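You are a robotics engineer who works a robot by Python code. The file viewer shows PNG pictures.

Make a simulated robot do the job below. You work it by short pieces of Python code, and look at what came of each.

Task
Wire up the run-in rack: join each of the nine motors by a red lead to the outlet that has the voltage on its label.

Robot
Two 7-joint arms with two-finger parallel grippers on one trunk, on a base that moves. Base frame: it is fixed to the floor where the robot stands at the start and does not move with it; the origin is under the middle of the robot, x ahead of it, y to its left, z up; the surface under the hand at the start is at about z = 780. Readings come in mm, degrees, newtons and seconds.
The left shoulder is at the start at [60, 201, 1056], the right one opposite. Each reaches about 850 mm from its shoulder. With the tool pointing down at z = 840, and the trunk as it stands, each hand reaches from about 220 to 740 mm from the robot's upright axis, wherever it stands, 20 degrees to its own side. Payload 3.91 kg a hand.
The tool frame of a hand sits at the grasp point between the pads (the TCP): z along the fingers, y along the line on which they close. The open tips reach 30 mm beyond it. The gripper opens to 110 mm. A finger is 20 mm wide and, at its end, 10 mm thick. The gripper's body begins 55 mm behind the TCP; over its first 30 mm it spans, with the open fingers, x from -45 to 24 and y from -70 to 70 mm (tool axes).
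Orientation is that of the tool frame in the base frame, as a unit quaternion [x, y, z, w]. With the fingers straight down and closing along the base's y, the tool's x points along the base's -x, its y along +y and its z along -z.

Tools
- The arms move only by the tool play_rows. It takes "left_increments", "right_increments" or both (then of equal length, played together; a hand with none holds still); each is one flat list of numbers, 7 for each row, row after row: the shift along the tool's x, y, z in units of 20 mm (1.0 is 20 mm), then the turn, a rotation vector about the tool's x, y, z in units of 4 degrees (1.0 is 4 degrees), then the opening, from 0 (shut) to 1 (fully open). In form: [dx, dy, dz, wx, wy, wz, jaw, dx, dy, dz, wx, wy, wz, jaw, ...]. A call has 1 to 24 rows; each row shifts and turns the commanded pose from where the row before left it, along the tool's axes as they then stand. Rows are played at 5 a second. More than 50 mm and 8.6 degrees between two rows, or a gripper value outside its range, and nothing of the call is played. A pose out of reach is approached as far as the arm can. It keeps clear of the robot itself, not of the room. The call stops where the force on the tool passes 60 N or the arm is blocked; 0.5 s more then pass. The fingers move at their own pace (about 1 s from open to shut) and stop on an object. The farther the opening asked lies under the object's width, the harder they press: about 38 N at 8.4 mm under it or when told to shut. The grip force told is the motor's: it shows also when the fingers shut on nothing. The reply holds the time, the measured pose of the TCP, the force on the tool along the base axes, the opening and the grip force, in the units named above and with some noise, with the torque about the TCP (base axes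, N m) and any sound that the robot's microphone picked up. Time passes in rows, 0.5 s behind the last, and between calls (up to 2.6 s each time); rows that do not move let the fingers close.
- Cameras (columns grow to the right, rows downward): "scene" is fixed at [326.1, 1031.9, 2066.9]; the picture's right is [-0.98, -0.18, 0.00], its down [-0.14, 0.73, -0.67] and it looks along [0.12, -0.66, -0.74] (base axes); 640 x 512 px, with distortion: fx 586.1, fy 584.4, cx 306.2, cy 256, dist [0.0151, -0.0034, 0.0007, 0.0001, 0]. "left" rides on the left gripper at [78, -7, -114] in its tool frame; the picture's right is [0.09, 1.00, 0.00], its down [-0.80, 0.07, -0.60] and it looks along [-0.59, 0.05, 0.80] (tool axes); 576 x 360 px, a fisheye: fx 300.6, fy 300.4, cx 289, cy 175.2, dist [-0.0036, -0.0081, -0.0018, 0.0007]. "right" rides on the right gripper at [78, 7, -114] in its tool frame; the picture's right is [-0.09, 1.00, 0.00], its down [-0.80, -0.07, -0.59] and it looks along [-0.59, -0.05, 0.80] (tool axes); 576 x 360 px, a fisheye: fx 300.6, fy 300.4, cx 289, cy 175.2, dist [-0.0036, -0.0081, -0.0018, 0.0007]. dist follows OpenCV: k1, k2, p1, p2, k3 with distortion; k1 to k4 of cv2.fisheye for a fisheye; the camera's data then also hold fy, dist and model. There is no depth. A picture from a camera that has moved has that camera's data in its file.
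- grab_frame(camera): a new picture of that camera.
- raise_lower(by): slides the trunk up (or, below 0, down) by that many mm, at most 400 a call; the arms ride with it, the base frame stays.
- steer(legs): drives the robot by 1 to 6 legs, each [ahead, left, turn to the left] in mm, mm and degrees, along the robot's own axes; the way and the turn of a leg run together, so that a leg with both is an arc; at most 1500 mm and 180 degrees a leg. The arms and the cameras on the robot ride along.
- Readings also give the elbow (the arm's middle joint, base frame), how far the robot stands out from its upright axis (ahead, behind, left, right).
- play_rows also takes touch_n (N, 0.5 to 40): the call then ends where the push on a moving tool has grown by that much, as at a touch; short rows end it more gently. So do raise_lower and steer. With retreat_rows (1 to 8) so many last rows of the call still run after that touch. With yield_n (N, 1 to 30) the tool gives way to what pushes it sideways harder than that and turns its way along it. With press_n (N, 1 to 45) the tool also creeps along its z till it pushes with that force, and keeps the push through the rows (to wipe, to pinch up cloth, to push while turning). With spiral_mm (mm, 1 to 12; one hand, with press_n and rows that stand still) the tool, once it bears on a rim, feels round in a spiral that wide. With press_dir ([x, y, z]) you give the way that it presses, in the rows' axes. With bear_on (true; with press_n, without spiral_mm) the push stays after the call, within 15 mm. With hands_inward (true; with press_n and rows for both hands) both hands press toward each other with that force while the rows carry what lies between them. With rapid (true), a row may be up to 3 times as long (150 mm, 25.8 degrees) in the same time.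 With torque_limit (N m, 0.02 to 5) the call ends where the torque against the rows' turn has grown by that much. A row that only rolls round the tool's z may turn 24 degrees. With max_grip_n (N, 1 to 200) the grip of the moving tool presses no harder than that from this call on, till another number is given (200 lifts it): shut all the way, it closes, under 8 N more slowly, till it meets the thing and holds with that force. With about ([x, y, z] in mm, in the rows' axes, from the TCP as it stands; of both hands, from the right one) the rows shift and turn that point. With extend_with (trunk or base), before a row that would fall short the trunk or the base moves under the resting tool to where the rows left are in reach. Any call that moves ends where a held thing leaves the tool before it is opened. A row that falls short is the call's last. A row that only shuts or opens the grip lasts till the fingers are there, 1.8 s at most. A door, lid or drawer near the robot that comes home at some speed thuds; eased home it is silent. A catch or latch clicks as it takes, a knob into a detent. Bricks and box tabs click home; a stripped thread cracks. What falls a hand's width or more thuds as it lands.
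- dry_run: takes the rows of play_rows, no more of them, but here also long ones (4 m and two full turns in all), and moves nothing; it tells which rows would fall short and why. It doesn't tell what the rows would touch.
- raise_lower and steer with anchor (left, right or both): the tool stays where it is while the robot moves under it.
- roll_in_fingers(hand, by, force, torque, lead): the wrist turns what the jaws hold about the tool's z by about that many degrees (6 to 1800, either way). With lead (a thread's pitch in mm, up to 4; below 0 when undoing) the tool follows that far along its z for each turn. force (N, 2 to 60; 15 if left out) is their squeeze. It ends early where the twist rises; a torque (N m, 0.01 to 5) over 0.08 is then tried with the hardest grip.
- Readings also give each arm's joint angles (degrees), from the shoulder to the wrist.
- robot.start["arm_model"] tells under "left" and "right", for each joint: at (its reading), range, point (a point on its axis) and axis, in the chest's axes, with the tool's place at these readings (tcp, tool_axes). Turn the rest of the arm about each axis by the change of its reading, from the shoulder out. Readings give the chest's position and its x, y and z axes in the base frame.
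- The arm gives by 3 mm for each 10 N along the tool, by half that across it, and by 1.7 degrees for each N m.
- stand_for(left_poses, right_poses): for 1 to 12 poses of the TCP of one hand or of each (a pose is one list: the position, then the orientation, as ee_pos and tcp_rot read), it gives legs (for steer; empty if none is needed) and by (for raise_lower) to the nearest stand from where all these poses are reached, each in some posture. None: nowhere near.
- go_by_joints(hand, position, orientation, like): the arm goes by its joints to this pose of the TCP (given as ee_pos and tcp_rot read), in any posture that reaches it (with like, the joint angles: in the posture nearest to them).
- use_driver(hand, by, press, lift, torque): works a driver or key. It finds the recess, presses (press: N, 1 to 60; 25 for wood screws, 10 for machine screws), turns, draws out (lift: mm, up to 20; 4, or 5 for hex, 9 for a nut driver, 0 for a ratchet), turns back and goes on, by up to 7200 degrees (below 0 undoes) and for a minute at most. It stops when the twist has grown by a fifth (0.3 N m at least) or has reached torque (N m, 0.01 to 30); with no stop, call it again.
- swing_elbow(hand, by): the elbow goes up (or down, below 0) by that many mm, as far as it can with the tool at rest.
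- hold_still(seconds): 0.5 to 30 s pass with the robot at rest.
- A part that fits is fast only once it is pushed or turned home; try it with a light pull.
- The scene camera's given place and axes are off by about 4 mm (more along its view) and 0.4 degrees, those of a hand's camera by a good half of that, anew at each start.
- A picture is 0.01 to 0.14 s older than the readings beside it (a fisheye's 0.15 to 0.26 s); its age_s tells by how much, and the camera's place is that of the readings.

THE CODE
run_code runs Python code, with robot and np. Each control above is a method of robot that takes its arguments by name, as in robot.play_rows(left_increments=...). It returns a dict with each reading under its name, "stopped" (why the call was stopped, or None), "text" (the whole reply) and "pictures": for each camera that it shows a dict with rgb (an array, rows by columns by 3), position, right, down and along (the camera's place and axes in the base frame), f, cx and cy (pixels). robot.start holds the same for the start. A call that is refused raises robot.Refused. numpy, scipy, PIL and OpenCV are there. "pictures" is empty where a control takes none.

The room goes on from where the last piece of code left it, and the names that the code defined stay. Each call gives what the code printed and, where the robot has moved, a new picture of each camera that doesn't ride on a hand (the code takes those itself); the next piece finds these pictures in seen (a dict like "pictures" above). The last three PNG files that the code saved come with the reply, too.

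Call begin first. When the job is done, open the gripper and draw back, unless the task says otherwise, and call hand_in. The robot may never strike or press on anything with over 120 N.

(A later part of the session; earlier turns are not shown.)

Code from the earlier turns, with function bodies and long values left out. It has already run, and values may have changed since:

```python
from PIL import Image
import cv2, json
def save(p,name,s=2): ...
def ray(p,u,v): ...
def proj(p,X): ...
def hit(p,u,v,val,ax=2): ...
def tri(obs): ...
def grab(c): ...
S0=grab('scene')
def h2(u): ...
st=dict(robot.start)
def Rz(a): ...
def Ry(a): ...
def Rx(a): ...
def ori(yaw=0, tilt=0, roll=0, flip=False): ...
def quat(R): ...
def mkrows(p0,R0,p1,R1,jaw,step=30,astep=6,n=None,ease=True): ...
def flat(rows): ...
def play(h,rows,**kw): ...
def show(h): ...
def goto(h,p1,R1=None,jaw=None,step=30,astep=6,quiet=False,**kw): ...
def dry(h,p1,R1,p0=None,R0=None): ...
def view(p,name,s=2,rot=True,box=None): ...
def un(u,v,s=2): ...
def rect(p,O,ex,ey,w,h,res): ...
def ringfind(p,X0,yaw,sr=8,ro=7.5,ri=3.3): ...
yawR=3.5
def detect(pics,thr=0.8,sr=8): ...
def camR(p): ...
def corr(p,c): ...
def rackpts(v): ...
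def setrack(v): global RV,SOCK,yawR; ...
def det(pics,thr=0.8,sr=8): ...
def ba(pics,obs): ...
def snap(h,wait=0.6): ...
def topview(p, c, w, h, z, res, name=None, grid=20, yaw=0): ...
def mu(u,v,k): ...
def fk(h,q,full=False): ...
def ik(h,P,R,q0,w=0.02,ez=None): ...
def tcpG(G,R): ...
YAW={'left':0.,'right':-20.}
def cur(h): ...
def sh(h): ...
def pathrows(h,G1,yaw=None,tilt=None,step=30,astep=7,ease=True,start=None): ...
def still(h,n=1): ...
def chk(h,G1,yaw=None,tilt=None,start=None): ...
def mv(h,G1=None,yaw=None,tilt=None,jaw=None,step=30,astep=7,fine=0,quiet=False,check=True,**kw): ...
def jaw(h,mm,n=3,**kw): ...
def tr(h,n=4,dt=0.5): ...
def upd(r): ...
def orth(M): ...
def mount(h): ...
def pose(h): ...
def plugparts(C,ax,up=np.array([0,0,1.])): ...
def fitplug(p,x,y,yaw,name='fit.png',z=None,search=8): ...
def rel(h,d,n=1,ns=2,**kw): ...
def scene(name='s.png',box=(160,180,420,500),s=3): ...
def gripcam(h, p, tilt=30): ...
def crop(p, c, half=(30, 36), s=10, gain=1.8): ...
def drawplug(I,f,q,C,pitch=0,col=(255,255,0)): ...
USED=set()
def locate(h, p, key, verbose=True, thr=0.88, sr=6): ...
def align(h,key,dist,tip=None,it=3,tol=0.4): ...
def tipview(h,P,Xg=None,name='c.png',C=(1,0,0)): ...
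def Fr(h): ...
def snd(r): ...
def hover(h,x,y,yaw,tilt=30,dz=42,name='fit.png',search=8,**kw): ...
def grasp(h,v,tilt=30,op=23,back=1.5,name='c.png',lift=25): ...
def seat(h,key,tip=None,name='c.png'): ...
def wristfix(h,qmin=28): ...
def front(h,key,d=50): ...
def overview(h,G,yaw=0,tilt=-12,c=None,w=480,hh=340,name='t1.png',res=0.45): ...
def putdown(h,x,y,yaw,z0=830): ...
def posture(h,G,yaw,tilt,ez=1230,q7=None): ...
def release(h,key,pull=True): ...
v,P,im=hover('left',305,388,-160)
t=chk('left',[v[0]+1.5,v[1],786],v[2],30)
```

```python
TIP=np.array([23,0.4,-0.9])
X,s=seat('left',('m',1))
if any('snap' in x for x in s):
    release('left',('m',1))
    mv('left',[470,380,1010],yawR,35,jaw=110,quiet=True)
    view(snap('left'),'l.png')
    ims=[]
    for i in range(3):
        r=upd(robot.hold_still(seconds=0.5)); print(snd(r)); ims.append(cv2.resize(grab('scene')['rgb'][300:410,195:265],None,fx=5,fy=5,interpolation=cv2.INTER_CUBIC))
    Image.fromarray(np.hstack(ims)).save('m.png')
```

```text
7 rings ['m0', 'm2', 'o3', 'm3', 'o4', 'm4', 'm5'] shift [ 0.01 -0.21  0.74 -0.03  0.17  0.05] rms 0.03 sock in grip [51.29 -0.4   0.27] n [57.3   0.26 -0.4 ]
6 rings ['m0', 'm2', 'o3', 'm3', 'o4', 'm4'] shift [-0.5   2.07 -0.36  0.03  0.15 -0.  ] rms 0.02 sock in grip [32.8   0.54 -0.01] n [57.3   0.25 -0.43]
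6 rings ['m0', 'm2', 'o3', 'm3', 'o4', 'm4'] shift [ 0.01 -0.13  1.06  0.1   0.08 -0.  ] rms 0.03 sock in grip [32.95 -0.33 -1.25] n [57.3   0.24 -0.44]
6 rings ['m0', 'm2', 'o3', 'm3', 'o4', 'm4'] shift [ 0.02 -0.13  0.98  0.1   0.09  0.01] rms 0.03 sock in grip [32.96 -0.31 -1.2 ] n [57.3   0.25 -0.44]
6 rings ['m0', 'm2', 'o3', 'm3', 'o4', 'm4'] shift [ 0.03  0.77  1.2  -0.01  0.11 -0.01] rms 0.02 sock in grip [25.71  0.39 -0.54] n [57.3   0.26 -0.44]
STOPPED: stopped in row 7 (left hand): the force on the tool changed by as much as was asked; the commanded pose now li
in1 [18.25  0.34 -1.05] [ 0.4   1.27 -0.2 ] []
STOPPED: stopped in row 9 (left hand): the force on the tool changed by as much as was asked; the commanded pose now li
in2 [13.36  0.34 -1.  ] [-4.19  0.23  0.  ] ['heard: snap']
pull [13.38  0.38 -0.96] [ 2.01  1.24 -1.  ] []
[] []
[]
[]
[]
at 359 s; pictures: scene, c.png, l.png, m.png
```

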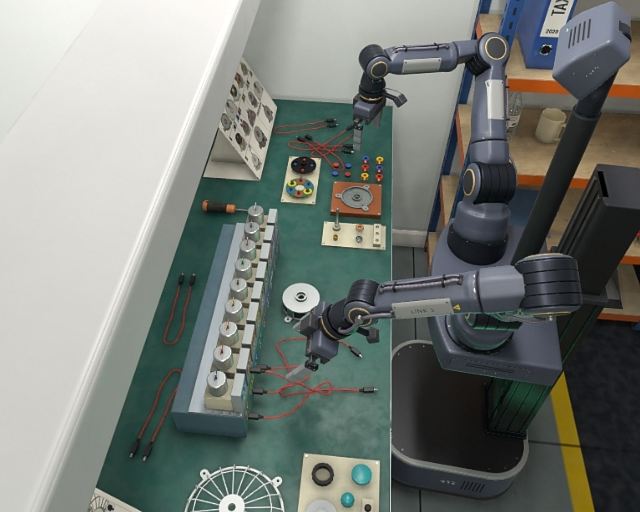

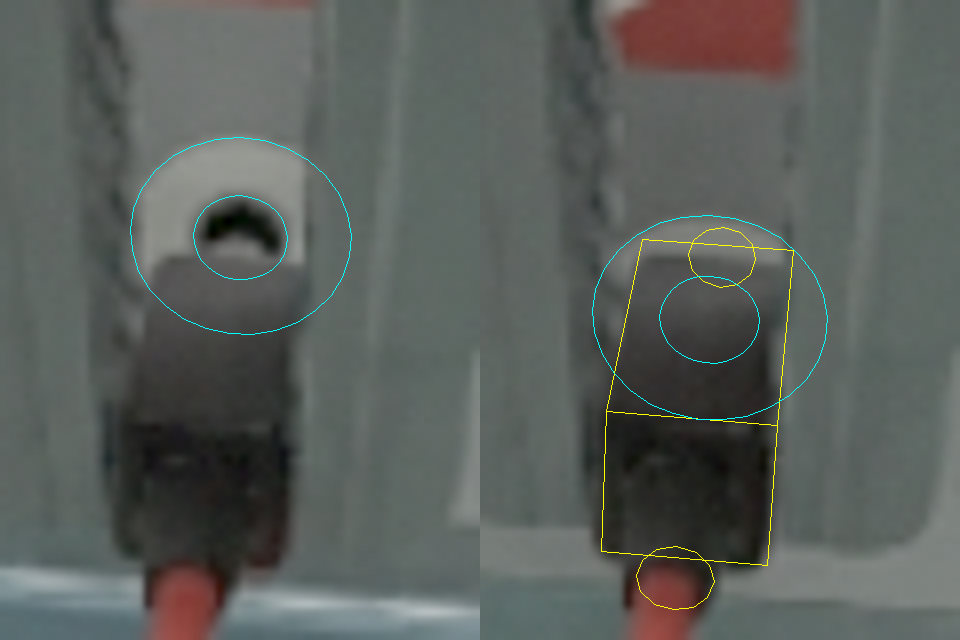

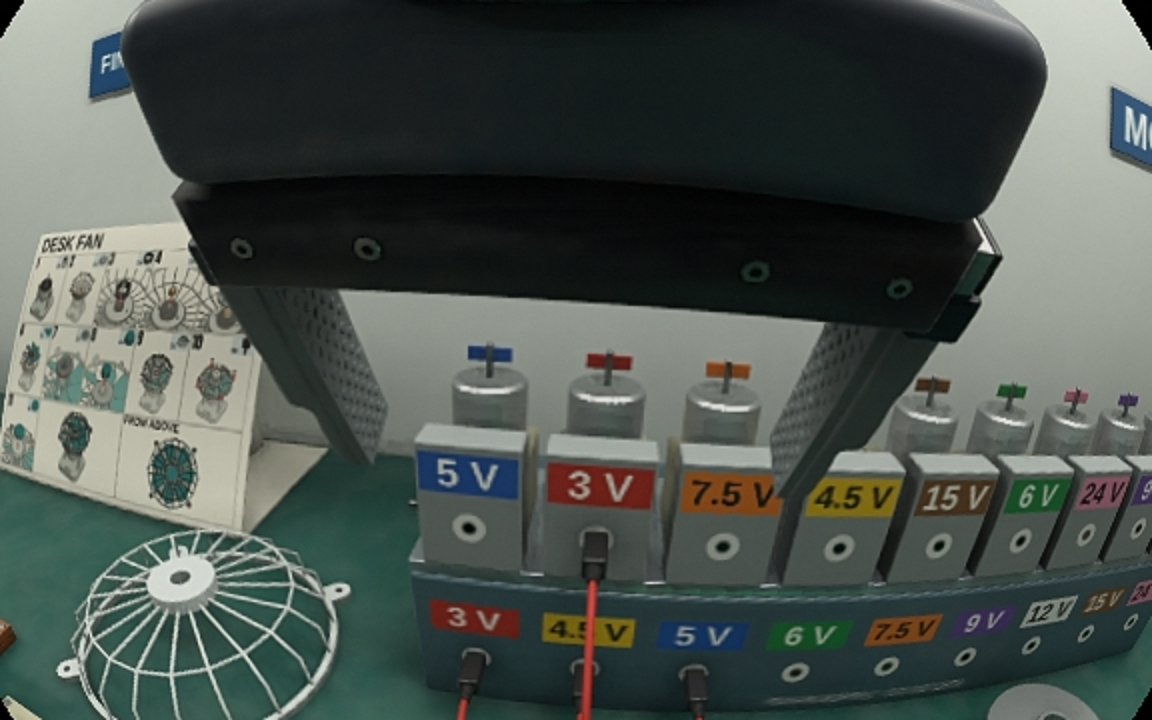

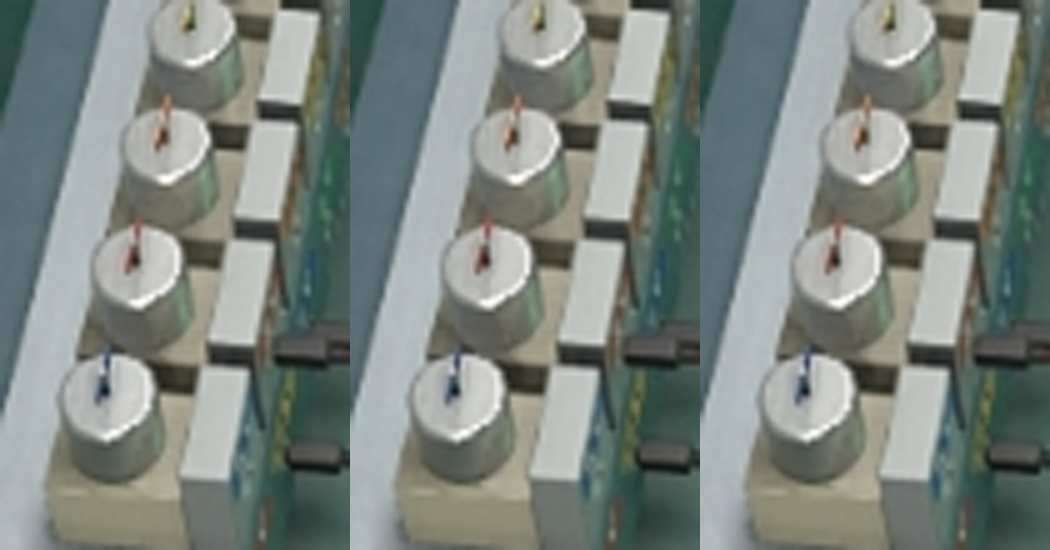

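```python
P=overview('left',[390,340,1040],0,-14,c=[410,340])
posture('left',[310,300,960],-168,25,ez=1180,q7=-140)
v,P,im=hover('left',298,307,-171)
scene('s1.png');
```

```text
left G [ 389.41  336.86 1039.62] yaw -0.0 tilt -13.9 F [0.4, -0.3, 0.8] op 109.9 gf 0.0 q [ 56  27  67  90 -40  98  16] elb [ 146  424 1294]
left G [309.73 300.87 959.89] yaw -167.9 tilt 25.1 F [-1.0, 0.2, -0.2] op 109.9 gf 0.1 q [  69   48   88  108  -48  105 -131] elb [ 150  499 1188]
left G [291.46 306.98 826.12] yaw -171.1 tilt 29.8 F [-1.0, -1.0, 0.5] op 39.8 gf 0.0 q [  67   60   68  111  -62   94 -134] elb [ 173  513 1126]
plug [ 302.54  308.75 -168.04] score 362
at 369 s; pictures: scene, t1.png, fit.png, s1.png
```

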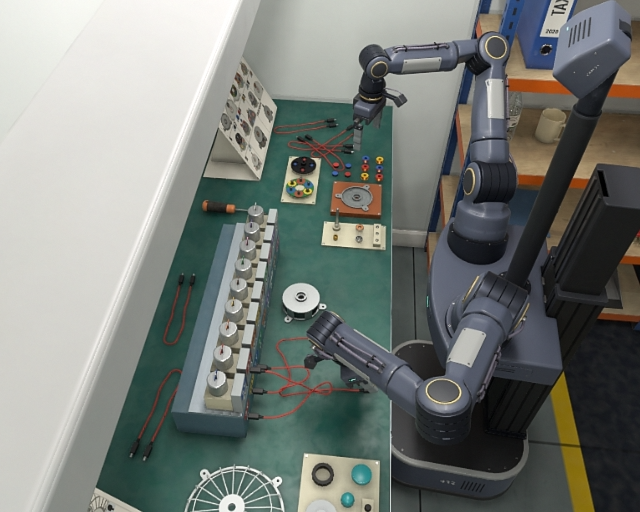

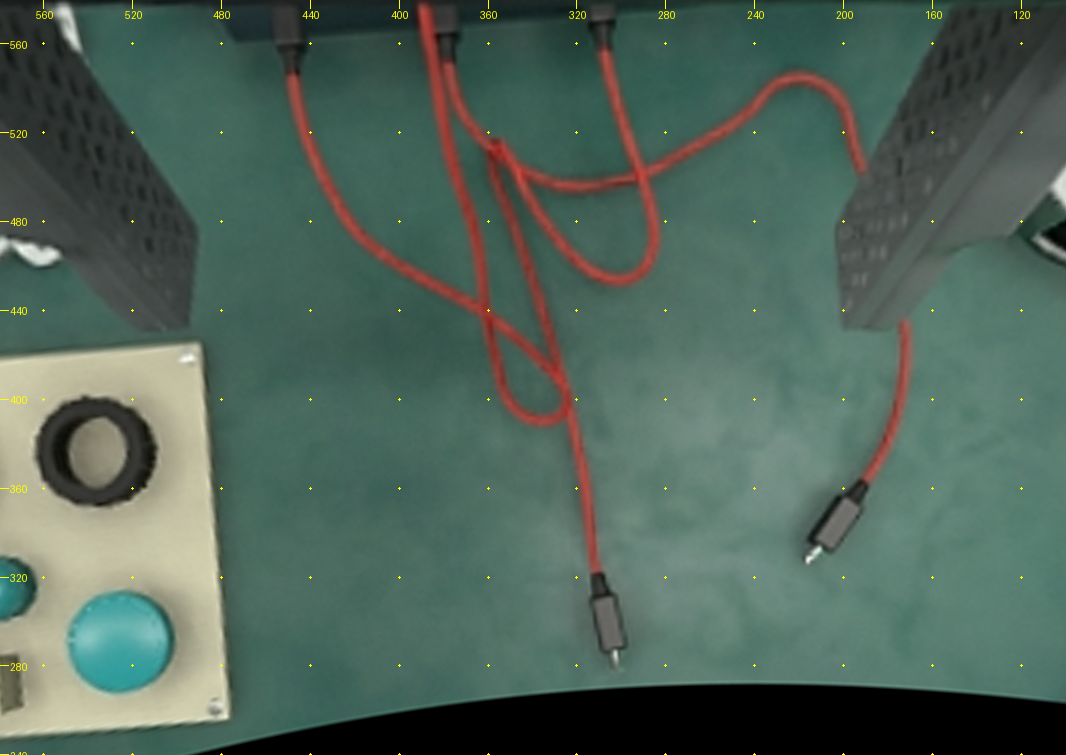

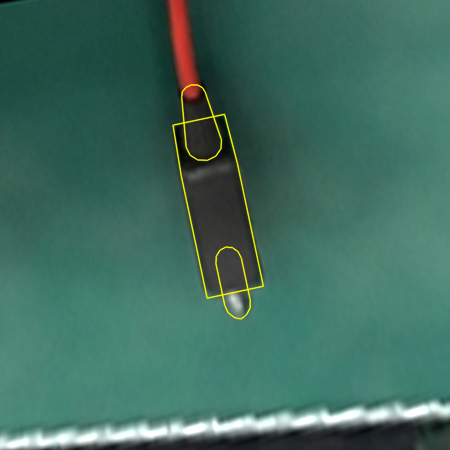

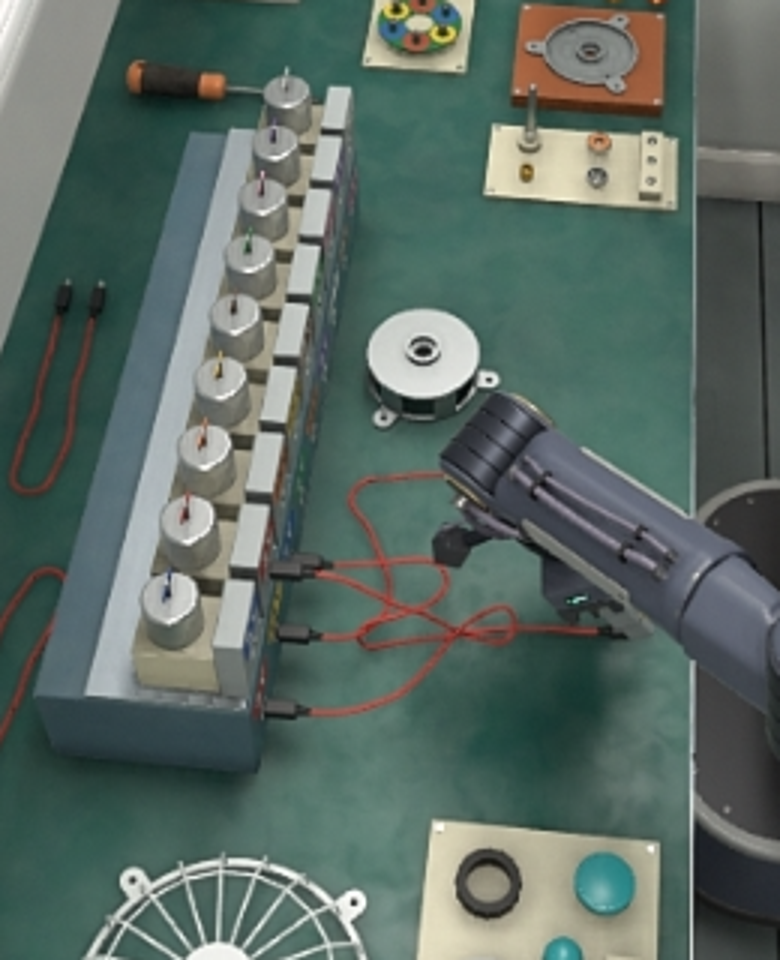

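```python
P=grasp('left',v,back=1.0,name=None)
mv('left',[350,310,920],-150,30,step=15,astep=5)
mv('left',[400,340,970],-80,30,step=15,astep=5)
mv('left',[440,400,960],-25,30,step=15,astep=5)
mv('left',[490,436,930],yawR,30,step=15,astep=5)
front('left',('m',0))
view(snap('left'),'l.png'); scene('s1.png');
```

```text
STOPPED: stopped in row 9 (left hand): the force on the tool changed by as much as was asked; the commanded pose now li
touch z 784.3 opening 10.9
left G [349.64 312.43 920.84] yaw -150.1 tilt 30.0 F [0.0, 0.3, -0.5] op 10.9 gf 37.8 q [  66   51   75   97  -46  100 -125] elb [ 172  503 1164]
left G [400.88 336.2  968.38] yaw -80.0 tilt 30.0 F [0.0, 0.6, -0.6] op 10.9 gf 37.9 q [ 85  36  79  99 -27  72 -83] elb [  78  484 1245]
left G [438.51 401.98 959.23] yaw -24.9 tilt 30.3 F [0.6, -0.3, 0.3] op 11.1 gf 37.5 q [ 93  22  71 108 -21  39 -45] elb [  55  430 1305]
left G [489.22 436.   929.92] yaw 4.7 tilt 30.2 F [-0.5, 0.5, 0.1] op 11.1 gf 37.5 q [ 61  20  37 106 -39  24   1] elb [ 118  409 1314]
left G [514.31 438.63 916.12] yaw 4.7 tilt 30.0 F [0.2, 0.2, -0.2] op 11.1 gf 38.0 q [ 74  36  62 102 -68  37  21] elb [ 117  474 1248]
at 392 s; pictures: scene, l.png, s1.png
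```

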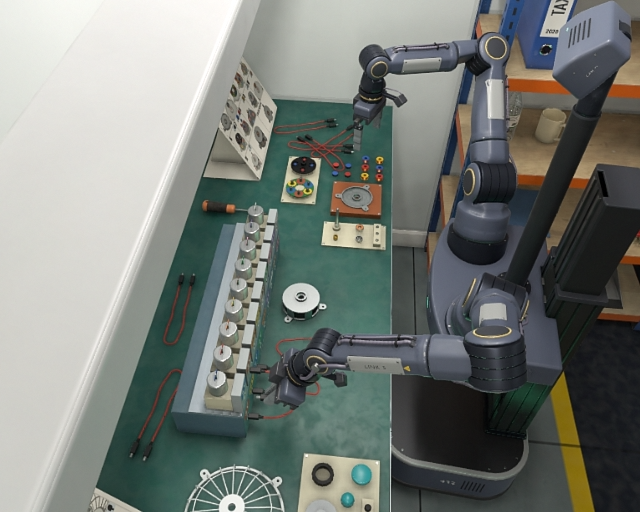

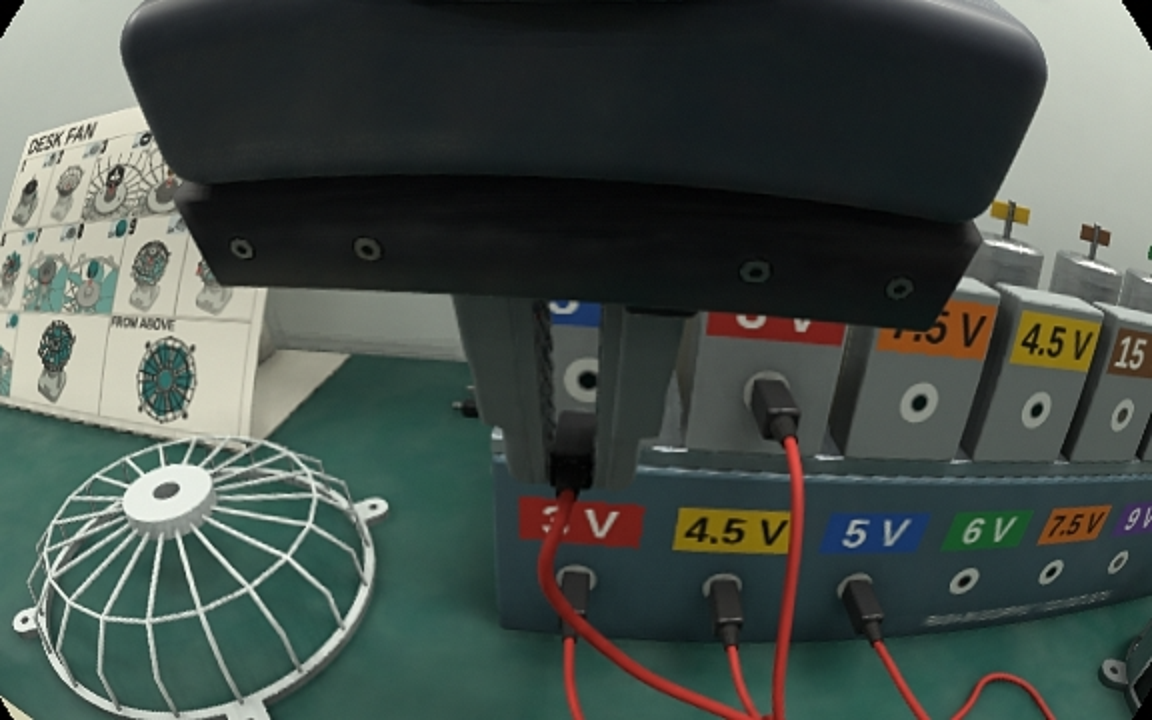

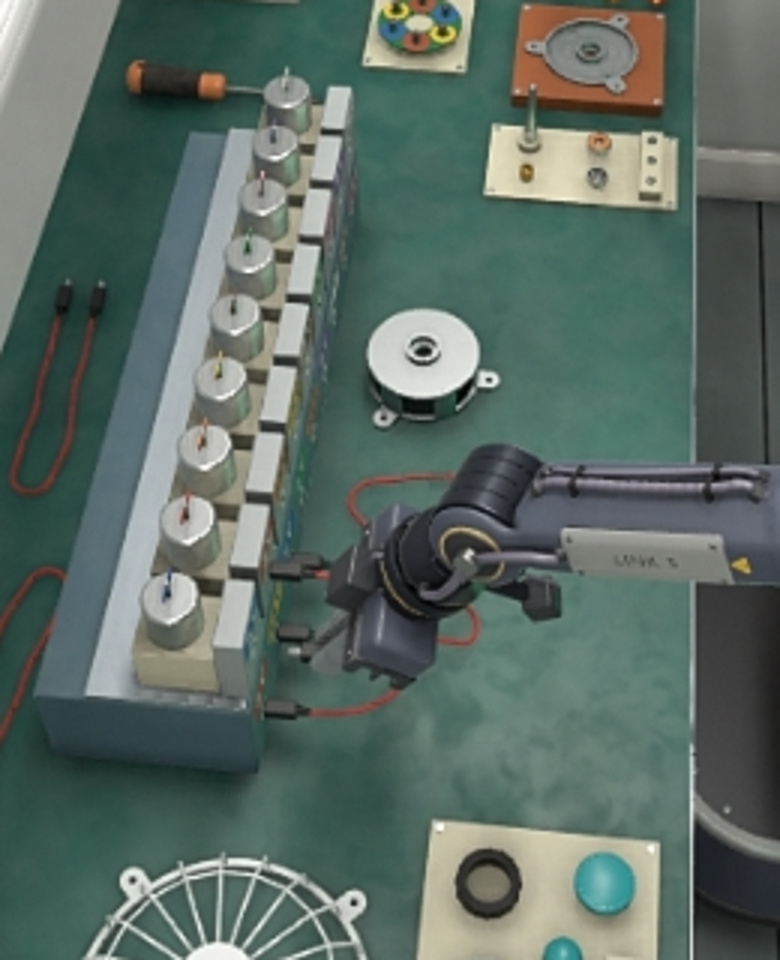

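```python
def finish(h,key):
    X,s=seat(h,key)
    if not any('snap' in x for x in s): raise RuntimeError('no snap')
    release(h,key)
finish('left',('m',0))
mv('left',[480,430,1080],0,15,jaw=110,quiet=True)
print(chk('left',[720,480,1100],0,15))
```

```text
4 rings ['m2', 'o3', 'm3', 'm4'] shift [ 0.42 -0.61  0.83  0.    0.09  0.03] rms 0.03 sock in grip [50.21 -0.62 -1.06] n [57.3  -0.05 -0.05]
3 rings ['m2', 'o3', 'm3'] shift [-0.22 -0.93 -0.05 -0.03  0.03 -0.02] rms 0.02 sock in grip [33.4   0.12 -0.42] n [57.3  -0.1  -0.12]
3 rings ['m2', 'o3', 'm3'] shift [-0.24 -0.91 -0.18 -0.05  0.03 -0.02] rms 0.02 sock in grip [33.37  0.15 -0.57] n [57.3  -0.1  -0.13]
3 rings ['m2', 'o3', 'm3'] shift [-0.16 -0.6  -0.34  0.03  0.12 -0.05] rms 0.05 sock in grip [24.93  0.32 -0.73] n [57.3  -0.15 -0.03]
STOPPED: stopped in row 7 (left hand): the force on the tool changed by as much as was asked; the commanded pose now li
in1 [20.95  0.21 -0.84] [-0.34  3.24 -1.5 ] []
Traceback (most recent call last):
  File "code47", line 6, in <module>
    finish('left',('m',0))
    ~~~~~~^^^^^^^^^^^^^^^^
  File "code47", line 3, in finish
    X,s=seat(h,key)
        ~~~~^^^^^^^
  File "code30", line 31, in seat
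    Image.fromarray(np.hstack([I1,tipview(h,P,X1,None,None)])).save(name); raise RuntimeError('pin not entering')
                                                                           ^^^^^^^^^^^^^^^^^^^^^^^^^^^^^^^^^^^^^^
RuntimeError: pin not entering
at 398 s; pictures: scene, c.png
```

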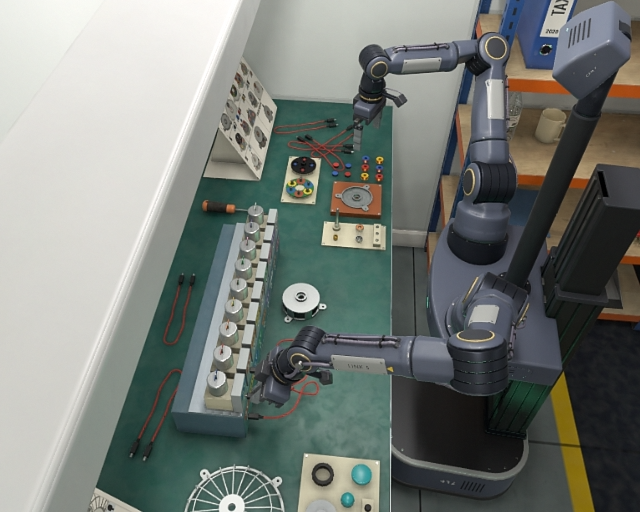

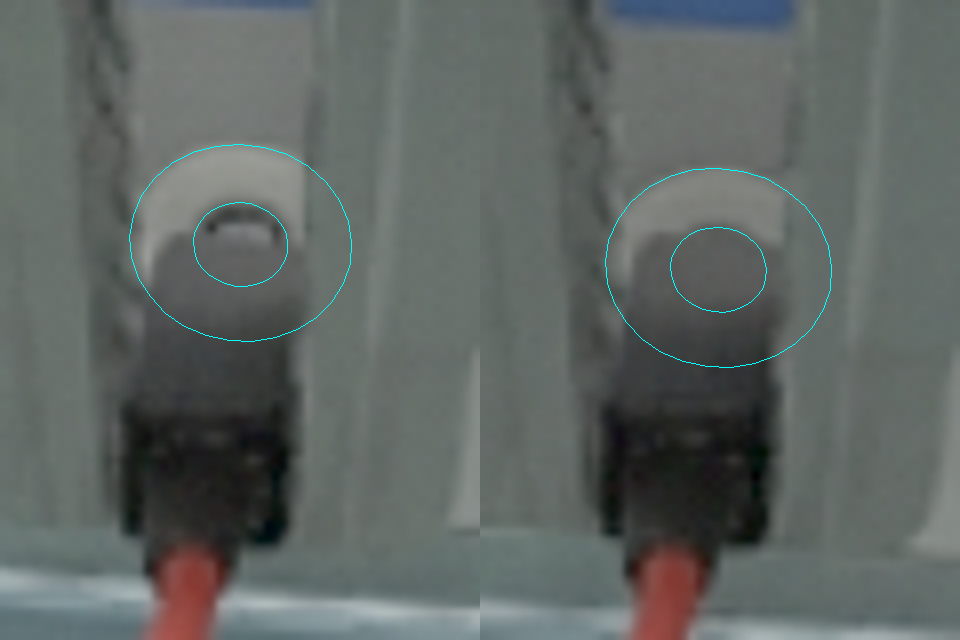

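```python
def push2(h,key,name='c.png',I1=None,s=None):
    n=Rz(yawR)[:,0]; s=[] if s is None else s
    r=rel(h,n*21,n=14,ns=0,touch_n=16); s+=snd(r)
    P=snap(h,0.5); X2=locate(h,P,key,False)[0]; print('in2',X2,Fr(h),s)
    I=tipview(h,P,X2,None)
    Image.fromarray(np.hstack([I1,I]) if I1 is not None else np.array(I)).save(name)
    return X2,s
def seat(h,key,tip=None,name='c.png'):
    n=Rz(yawR)[:,0]
    P,Xg=align(h,key,11,tip,it=2,tol=0.9)
    P,Xg=align(h,key,4,tip,it=3,tol=0.6); I1=tipview(h,P,Xg,None,None)
    r=rel(h,n*13.5,n=9,ns=0,touch_n=7); s=snd(r)
    P=snap(h,0.5); X1=locate(h,P,key,False)[0]; print('in1',X1,Fr(h),s)
    if X1[0]>22.7:
        Image.fromarray(np.hstack([I1,tipview(h,P,X1,None,None)])).save(name); raise RuntimeError('pin not entering')
    return push2(h,key,name,I1,s)
X,s=push2('left',('m',0))
assert any('snap' in x for x in s)
release('left',('m',0))
mv('left',[480,430,1080],0,15,jaw=110,quiet=True)
print(chk('left',[720,480,1100],0,15))
```

```text
STOPPED: stopped in row 9 (left hand): the force on the tool changed by as much as was asked; the commanded pose now li
in2 [15.76  0.49 -0.76] [-5.08  1.71  0.8 ] ['heard: snap']
pull [16.08  0.33 -0.85] [ 5.2  3.6 -1.8] []
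[] []
left hand would fall short: row 7, 8, 9 (row 7: joint 4 at its end (1 is at the shoulder); short by 15.0 mm and 0.0 degrees; no clear posture reaches the last pose from here; it does with the base 200.0 mm ahead and 0.0 to the left; with extend_with the robot looks for a place from which the rows are in reach)
at 408 s; pictures: scene, c.png
```

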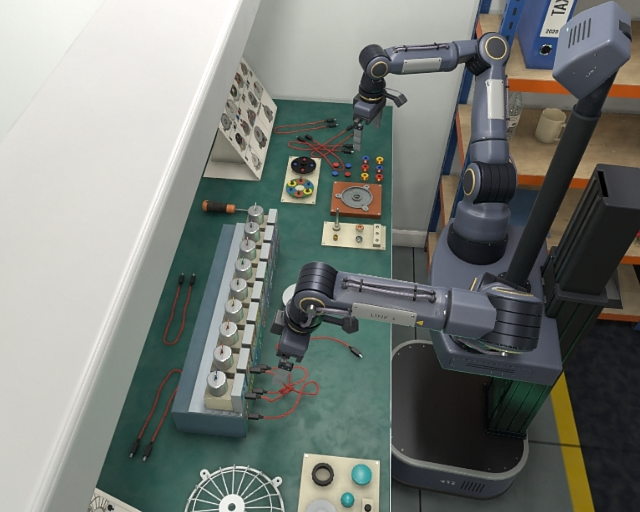

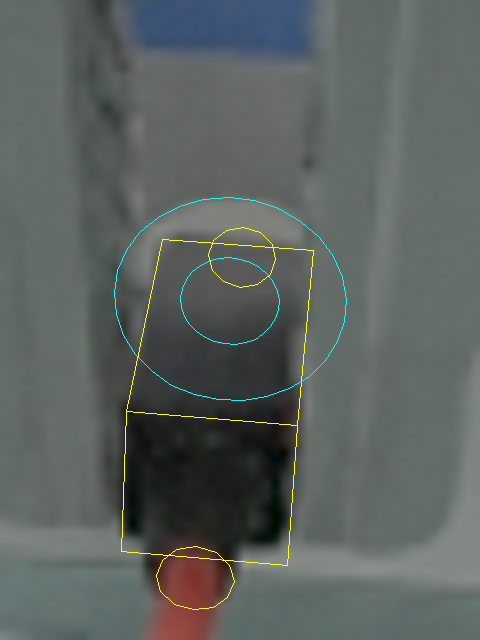

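```python
mv('left',[640,400,1150],0,15,quiet=True)
Pa=snap('left'); view(Pa,'l.png')
mv('left',[400,480,1080],0,15,quiet=True)
print(chk('left',[170,600,900],-15,25))
```

```text
every row is in reach
at 413 s; pictures: scene, l.png
```

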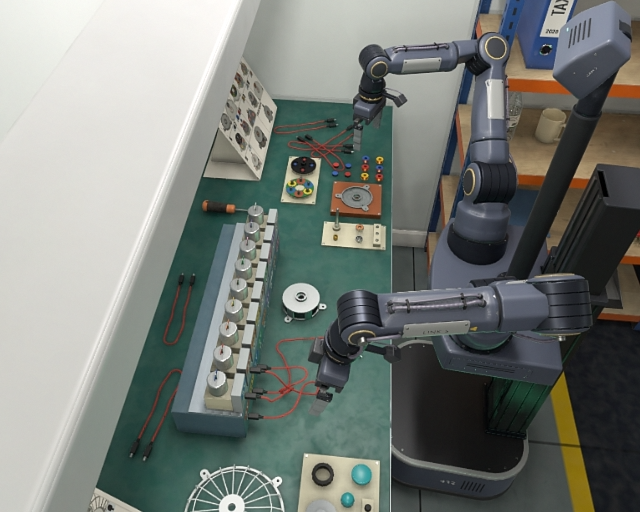

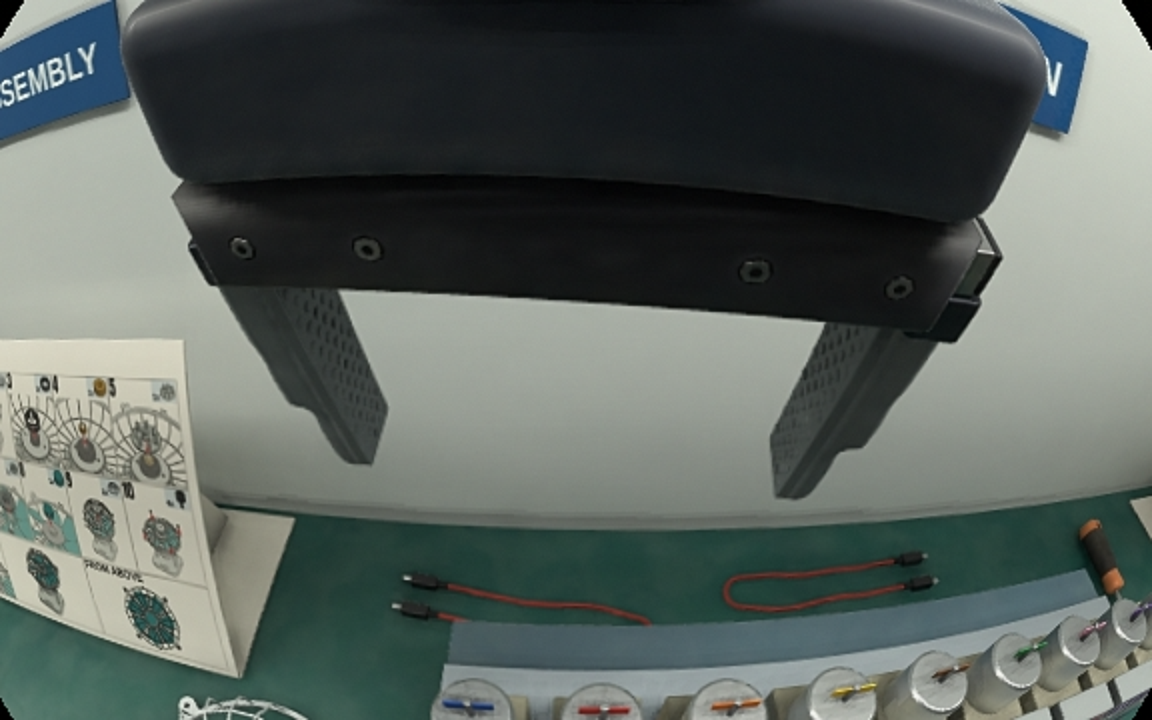

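```python
for n,(u,v) in dict(wall1=(300,518),wall2=(600,531),wall3=(900,522),wall4=(1100,505),card1=(243,678),card2=(294,518),e_back=(424,582),e_front=(414,610),d_back=(908,559),d_front=(920,584),dU=(727,595)).items():
    print(n,hit(Pa,*un(u,v),783))
print('rack back-left top',tri([(Pa,*un(452,623)),(S0,h2(344),h2(823))]))
print('rack back-right top',tri([(Pa,*un(1085,570)),(S0,h2(447),h2(448))]))
print('flag0',tri([(Pa,*un(474,705)),(S0,h2(432),h2(752))]))
print('card top',hit(Pa,*un(183,340),1000),hit(Pa,*un(183,340),1050),hit(Pa,*un(183,340),950))
mv('left',[200,620,950],-15,25)
mv('left',[170,620,820],-15,25)
P=snap('left'); view(P,'l.png')
```

```text
wall1 [855.17 703.   783.  ]
wall2 [885.09 389.65 783.  ]
wall3 [908.97  55.89 783.  ]
wall4 [ 922.85 -300.19  783.  ]
card1 [665.73 691.98 783.  ]
card2 [853.78 709.94 783.  ]
e_back [804.16 549.46 783.  ]
e_front [772.66 551.51 783.  ]
d_back [858.52  60.25 783.  ]
d_front [826.16  54.25 783.  ]
dU [817.58 266.25 783.  ]
rack back-left top (array([722.79, 489.85, 879.21]), [3.94, 3.94])
rack back-right top (array([ 795.72, -148.31,  826.97]), [1.9, 1.9])
flag0 (array([624.85, 444.42, 986.37]), [2.26, 2.26])
card top [ 869.3   767.58 1000.  ] [ 806.17  698.43 1050.  ] [932.44 836.73 950.  ]
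left G [198.76 619.92 949.99] yaw -14.6 tilt 25.3 F [-0.3, -0.2, 0.5] op 109.9 gf 0.0 q [129  71 119  90 -67  89 -47] elb [-142  472 1076]
left G [171.05 620.5  818.02] yaw -15.2 tilt 25.2 F [-0.3, 0.2, 0.1] op 109.9 gf 0.1 q [130  90 115  94 -85  88 -54] elb [-155  444  965]
at 419 s; pictures: scene, l.png
```

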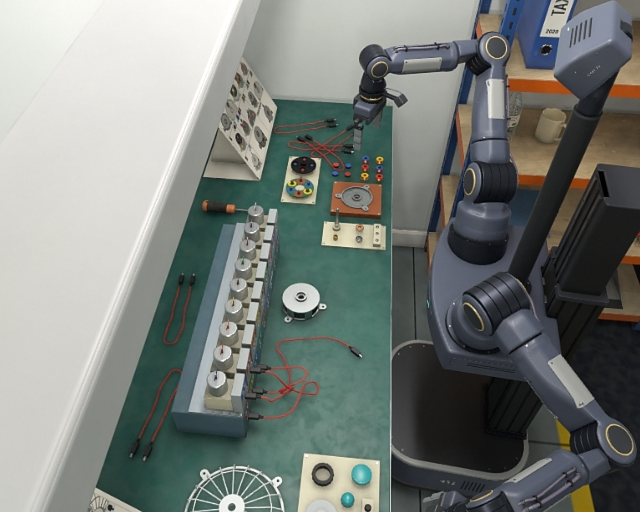

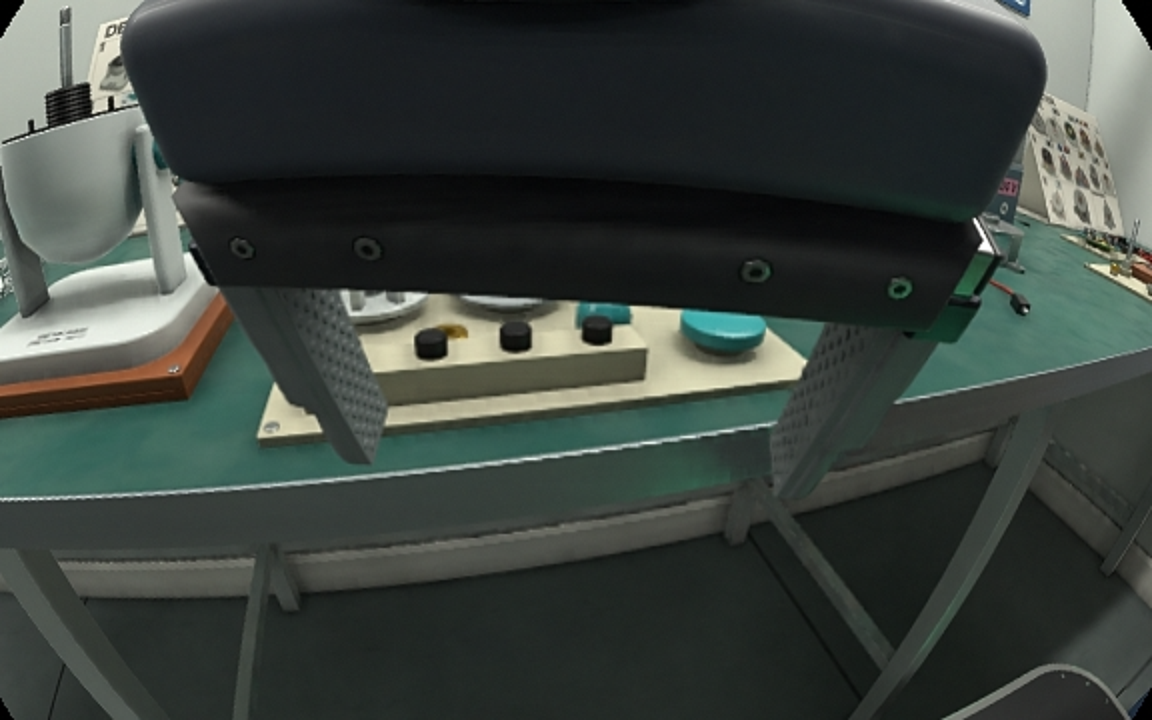

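```python
Pu=P
for n,(u,v) in dict(backfoot=(738,544),backfoot2=(290,611),backfoot3=(995,466),skirt=(550,577)).items(): print(n,hit(Pu,*un(u,v),0))
for x in [300,340,380,420]:
    print(x,'legtop',hit(Pu,*un(1035,412),x,0),'leglow',hit(Pu,*un(875,715),x,0),'join',hit(Pu,*un(900,672),x,0),'| left leg',hit(Pu,*un(20,552),x,0),hit(Pu,*un(150,715),x,0))
for z in [150,200,250,300]:
    print(z,'base corner',hit(Pu,*un(1060,665),z),'scene',hit(S0,h2(790),h2(905),z),hit(S0,h2(1050),h2(900),z),hit(S0,h2(830),h2(682),z),hit(S0,h2(950),h2(948),z))
print('chest front',hit(S0,h2(853),h2(600),900),hit(S0,h2(853),h2(600),860))
mv('left',[200,600,950],-15,25,quiet=True)
mv('left',[380,450,1080],0,15)
```

```text
backfoot [864.47  97.17   0.  ]
backfoot2 [ 790.15 1038.58    0.  ]
backfoot3 [ 942.85 -841.75    0.  ]
skirt [844.61 514.7    0.  ]
300 legtop [300.  191.8 705.2] leglow [300.   158.42 209.48] join [300.   175.84 326.8 ] | left leg [ 300.   1007.77  645.3 ] [300.   992.1  424.18]
340 legtop [340.   121.21 672.52] leglow [340.    82.67 100.15] join [340.   102.78 235.6 ] | left leg [ 340.   1063.36  603.36] [ 340.   1045.26  348.04]
380 legtop [380.    50.61 639.84] leglow [380.     6.92  -9.18] join [380.    29.72 144.41] | left leg [ 380.   1118.94  561.41] [ 380.   1098.42  271.91]
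420 legtop [420.   -19.98 607.16] leglow [ 420.    -68.83 -118.52] join [420.   -43.34  53.22] | left leg [ 420.   1174.52  519.47] [ 420.   1151.58  195.77]
150 base corner [ 245.45 -290.55  150.  ] scene [183.57 161.39 150.  ] [-246.82   71.65  150.  ] [ 143.71 -301.35  150.  ] [-80.44 186.04 150.  ]
200 base corner [ 232.13 -229.31  200.  ] scene [187.29 184.1  200.  ] [-231.88   96.7   200.  ] [ 148.47 -266.57  200.  ] [-69.83 208.1  200.  ]
250 base corner [ 218.82 -168.07  250.  ] scene [191.01 206.8  250.  ] [-216.93  121.75  250.  ] [ 153.23 -231.8   250.  ] [-59.23 230.16 250.  ]
300 base corner [ 205.5  -106.83  300.  ] scene [194.72 229.51 300.  ] [-201.99  146.79  300.  ] [ 157.99 -197.02  300.  ] [-48.62 252.23 300.  ]
chest front [194.06  91.86 900.  ] [189.53  59.63 860.  ]
left G [ 379.06  448.76 1077.13] yaw 0.2 tilt 14.6 F [-0.4, -0.1, 0.4] op 109.9 gf 0.0 q [ 98  44 118  96 -63  95  10] elb [  32  504 1204]
at 423 s; pictures: scene
```

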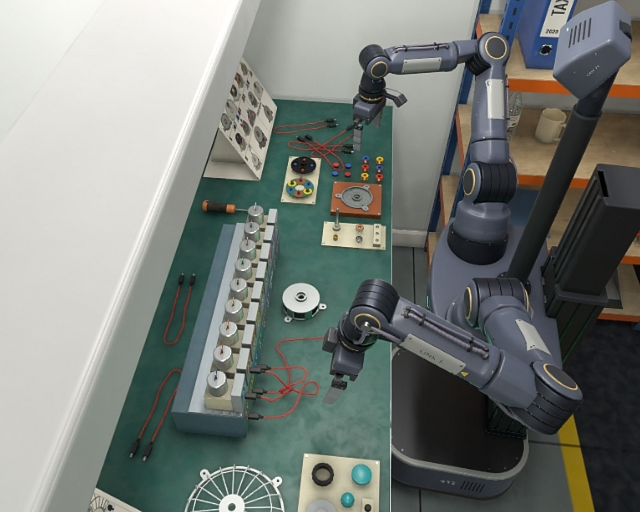

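```python
posture('left',[400,220,1080],0,5,ez=1290)
mv('right',[400,-220,1080],0,5)
r=upd(robot.raise_lower(by=80)); print(st['chest position'])
r=upd(robot.steer(legs=[[-20,400,0]])); print(r['text'][-330:])
```

```text
left G [ 399.67  219.85 1080.35] yaw 0.1 tilt 4.9 F [-0.2, -0.2, -0.7] op 109.9 gf 0.1 q [ 57  25  91 102 -44  89  40] elb [ 139  421 1300]
right G [ 400.62 -220.2  1080.05] yaw -0.3 tilt 5.3 F [0.1, 0.7, -0.4] op 110.2 gf 0.0 q [ 57  30  95 102 -48  92  44] elb [ 152 -432 1283]
[1.8, 0.2, 1133.5]
6.7, 29.9, 95.1, 101.5, -48.3, 92.6, 43.8]
right_elbow: [130.9, -37.7, 1358.9]
trunk travel left (down, up): [-577.0, 13.0]
robot x, y, heading: [-17.4, 398.0, -0.3]
stands out: [440.0, 287.0, 499.0, 517.0]
chest position: [-18.5, 400.0, 1133.3]
chest axes: [[1.0, -0.0001, -0.0015], [0.0001, 1.0, 0.0008], [0.0015, -0.0008, 1.0]]
at 431 s; pictures: scene
```

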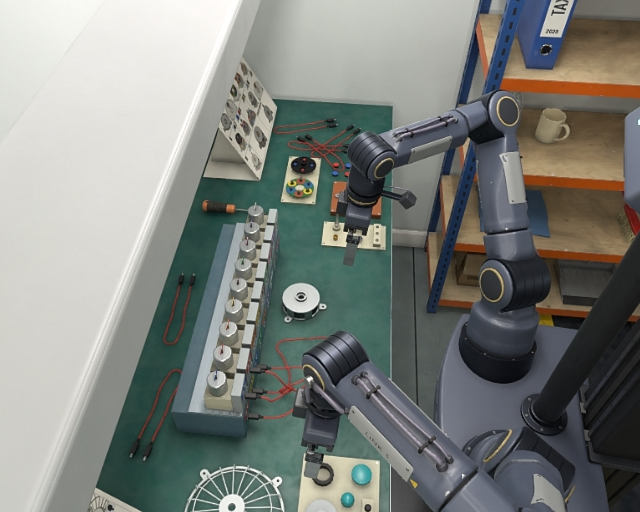

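```python
r=upd(robot.steer(legs=[[180,0,0]])); print(r['text'][-260:])
sh('left'); sh('right')
mv('right',[790,200,1120],4,-5)
Pr=snap('right'); view(Pr,'r.png')
mv('left',[760,540,1100],4,-5)
Pl=snap('left'); view(Pl,'l.png')
```

```text
-36.3, 1360.3]
trunk travel left (down, up): [-577.0, 13.0]
robot x, y, heading: [160.6, 403.5, -0.1]
stands out: [441.0, 287.0, 500.0, 515.0]
chest position: [164.2, 400.4, 1132.4]
chest axes: [[1.0, -0.0015, -0.0019], [0.0015, 1.0, 0.0], [0.0019, 0.0, 1.0]]
left G [ 562.37  619.42 1160.19] yaw 0.1 tilt 4.9 F [-0.4, 0.5, 0.4] op 109.9 gf 0.0 q [ 57  25  90 101 -44  89  40] elb [ 300  819 1380]
right G [ 563.47  180.05 1160.72] yaw -0.4 tilt 5.2 F [-0.1, -0.5, -0.3] op 110.2 gf 0.2 q [ 57  30  95 102 -48  93  44] elb [ 313  -36 1360]
right G [ 789.01  198.64 1120.51] yaw 3.7 tilt -5.0 F [-0.4, -0.5, -0.3] op 110.2 gf 0.1 q [  5  61  55  31 -65 110  12] elb [ 516  117 1275]
left G [ 759.9   539.97 1099.96] yaw 3.8 tilt -5.2 F [-0.2, 0.1, 0.3] op 109.9 gf 0.0 q [  7  60  57  48 -61 104  34] elb [ 511  692 1282]
at 439 s; pictures: scene, r.png, l.png
```

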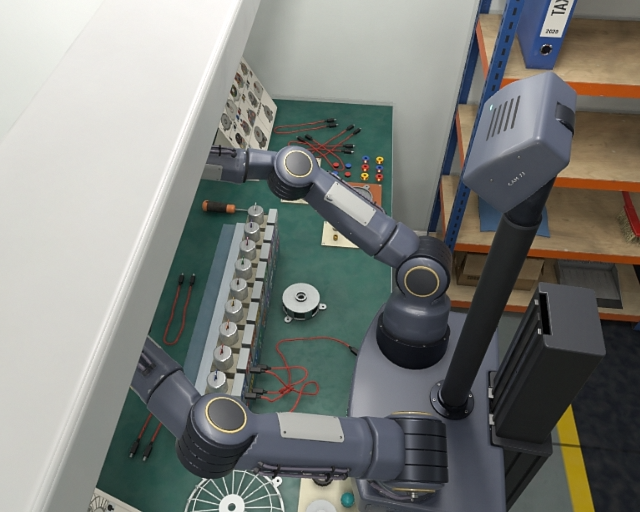

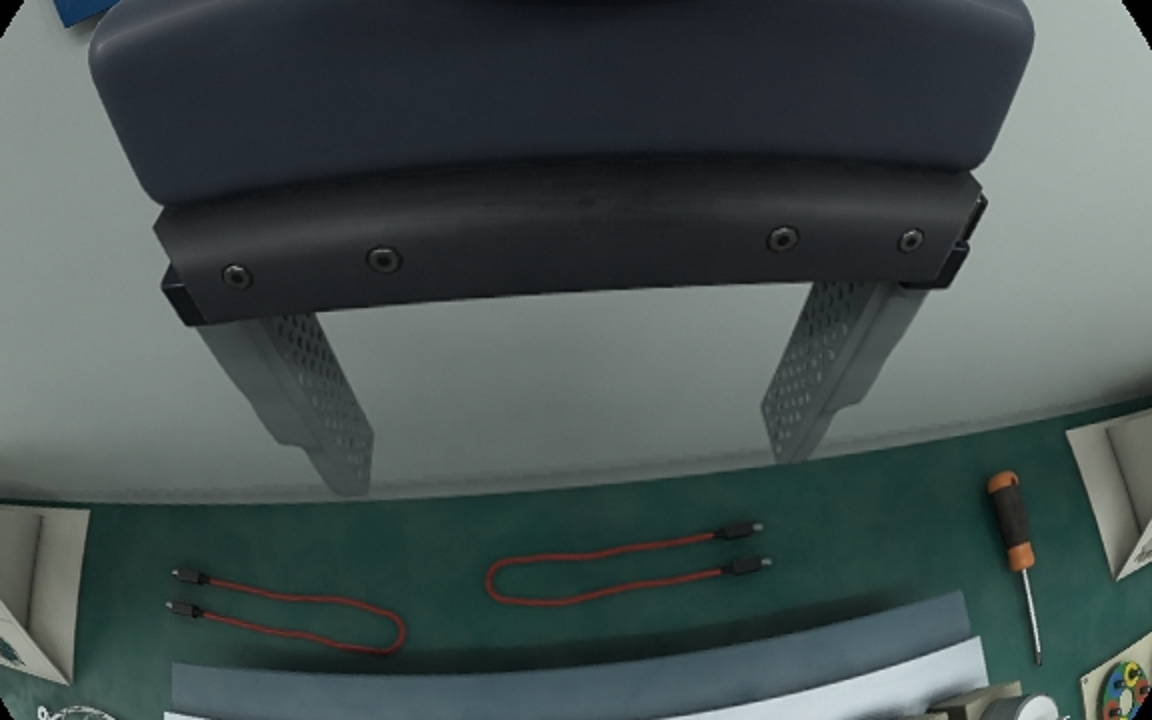

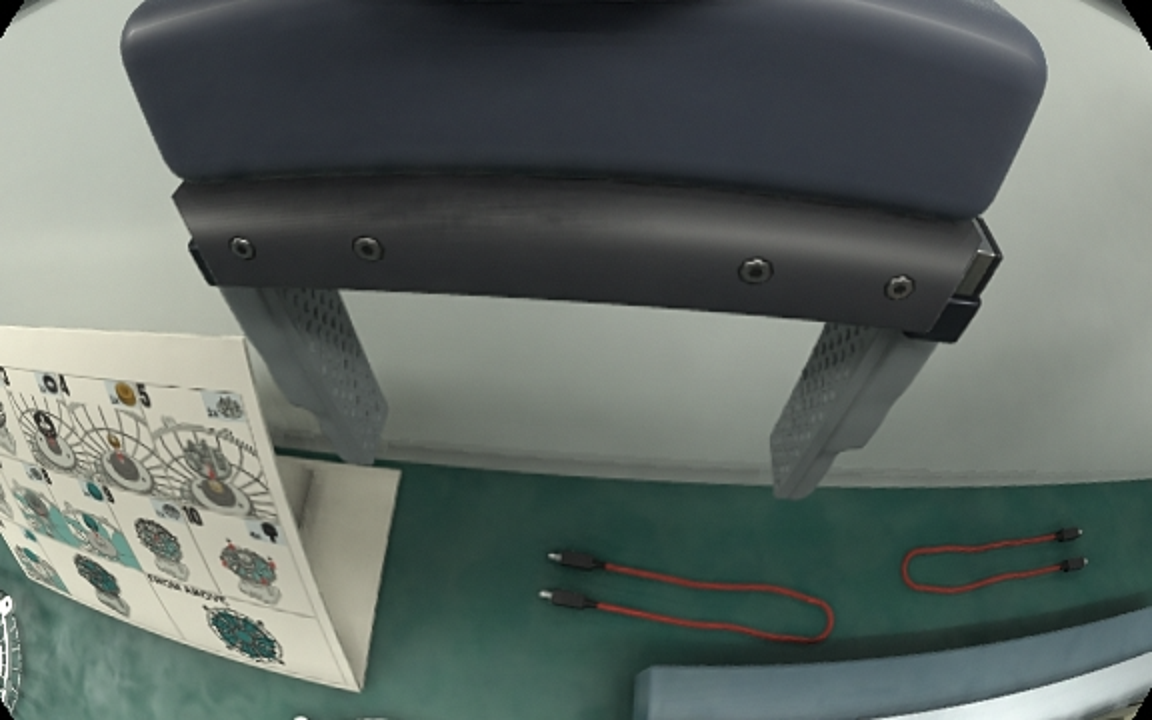

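```python
print('rack corner',tri([(Pr,*un(173,662)),(Pl,*un(650,668)),(Pa,*un(452,623))]))
print('rack corner R',tri([(Pr,*un(962,591)),(Pa,*un(1085,570))]))
print('e front',tri([(Pr,*un(184,610)),(Pl,*un(570,600))]),'d U',tri([(Pr,*un(489,583)),(Pl,*un(905,570))]))
print('card top',tri([(Pl,*un(243,337)),(Pa,*un(183,340))]))
print('wall',[hit(Pr,*un(u,v),780) for u,v in [(150,505),(450,494),(700,472)]],[hit(Pl,*un(u,v),780) for u,v in [(450,468),(700,485)]])
topview(Pr,[800,230],480,240,783,0.4,'t1.png',20)
topview(Pl,[780,480],480,240,783,0.4,'t2.png',20)
```

```text
rack corner (array([720.24, 490.62, 873.83]), [1.09, 1.34, 1.26])
rack corner R (array([767.98, -97.87, 871.57]), [1.61, 1.61])
e front (array([770.71, 549.41, 783.53]), [0.74, 0.74]) d U (array([821.28, 263.77, 777.6 ]), [0.69, 0.69])
card top (array([ 815.86,  710.13, 1042.23]), [0.79, 0.79])
wall [array([871.25, 619.86, 780.  ]), array([900.04, 300.32, 780.  ]), array([917.2 ,  80.17, 780.  ])] [array([865.13, 668.91, 780.  ]), array([881.46, 456.47, 780.  ])]
at 439 s; pictures: t1.png, t2.png
```

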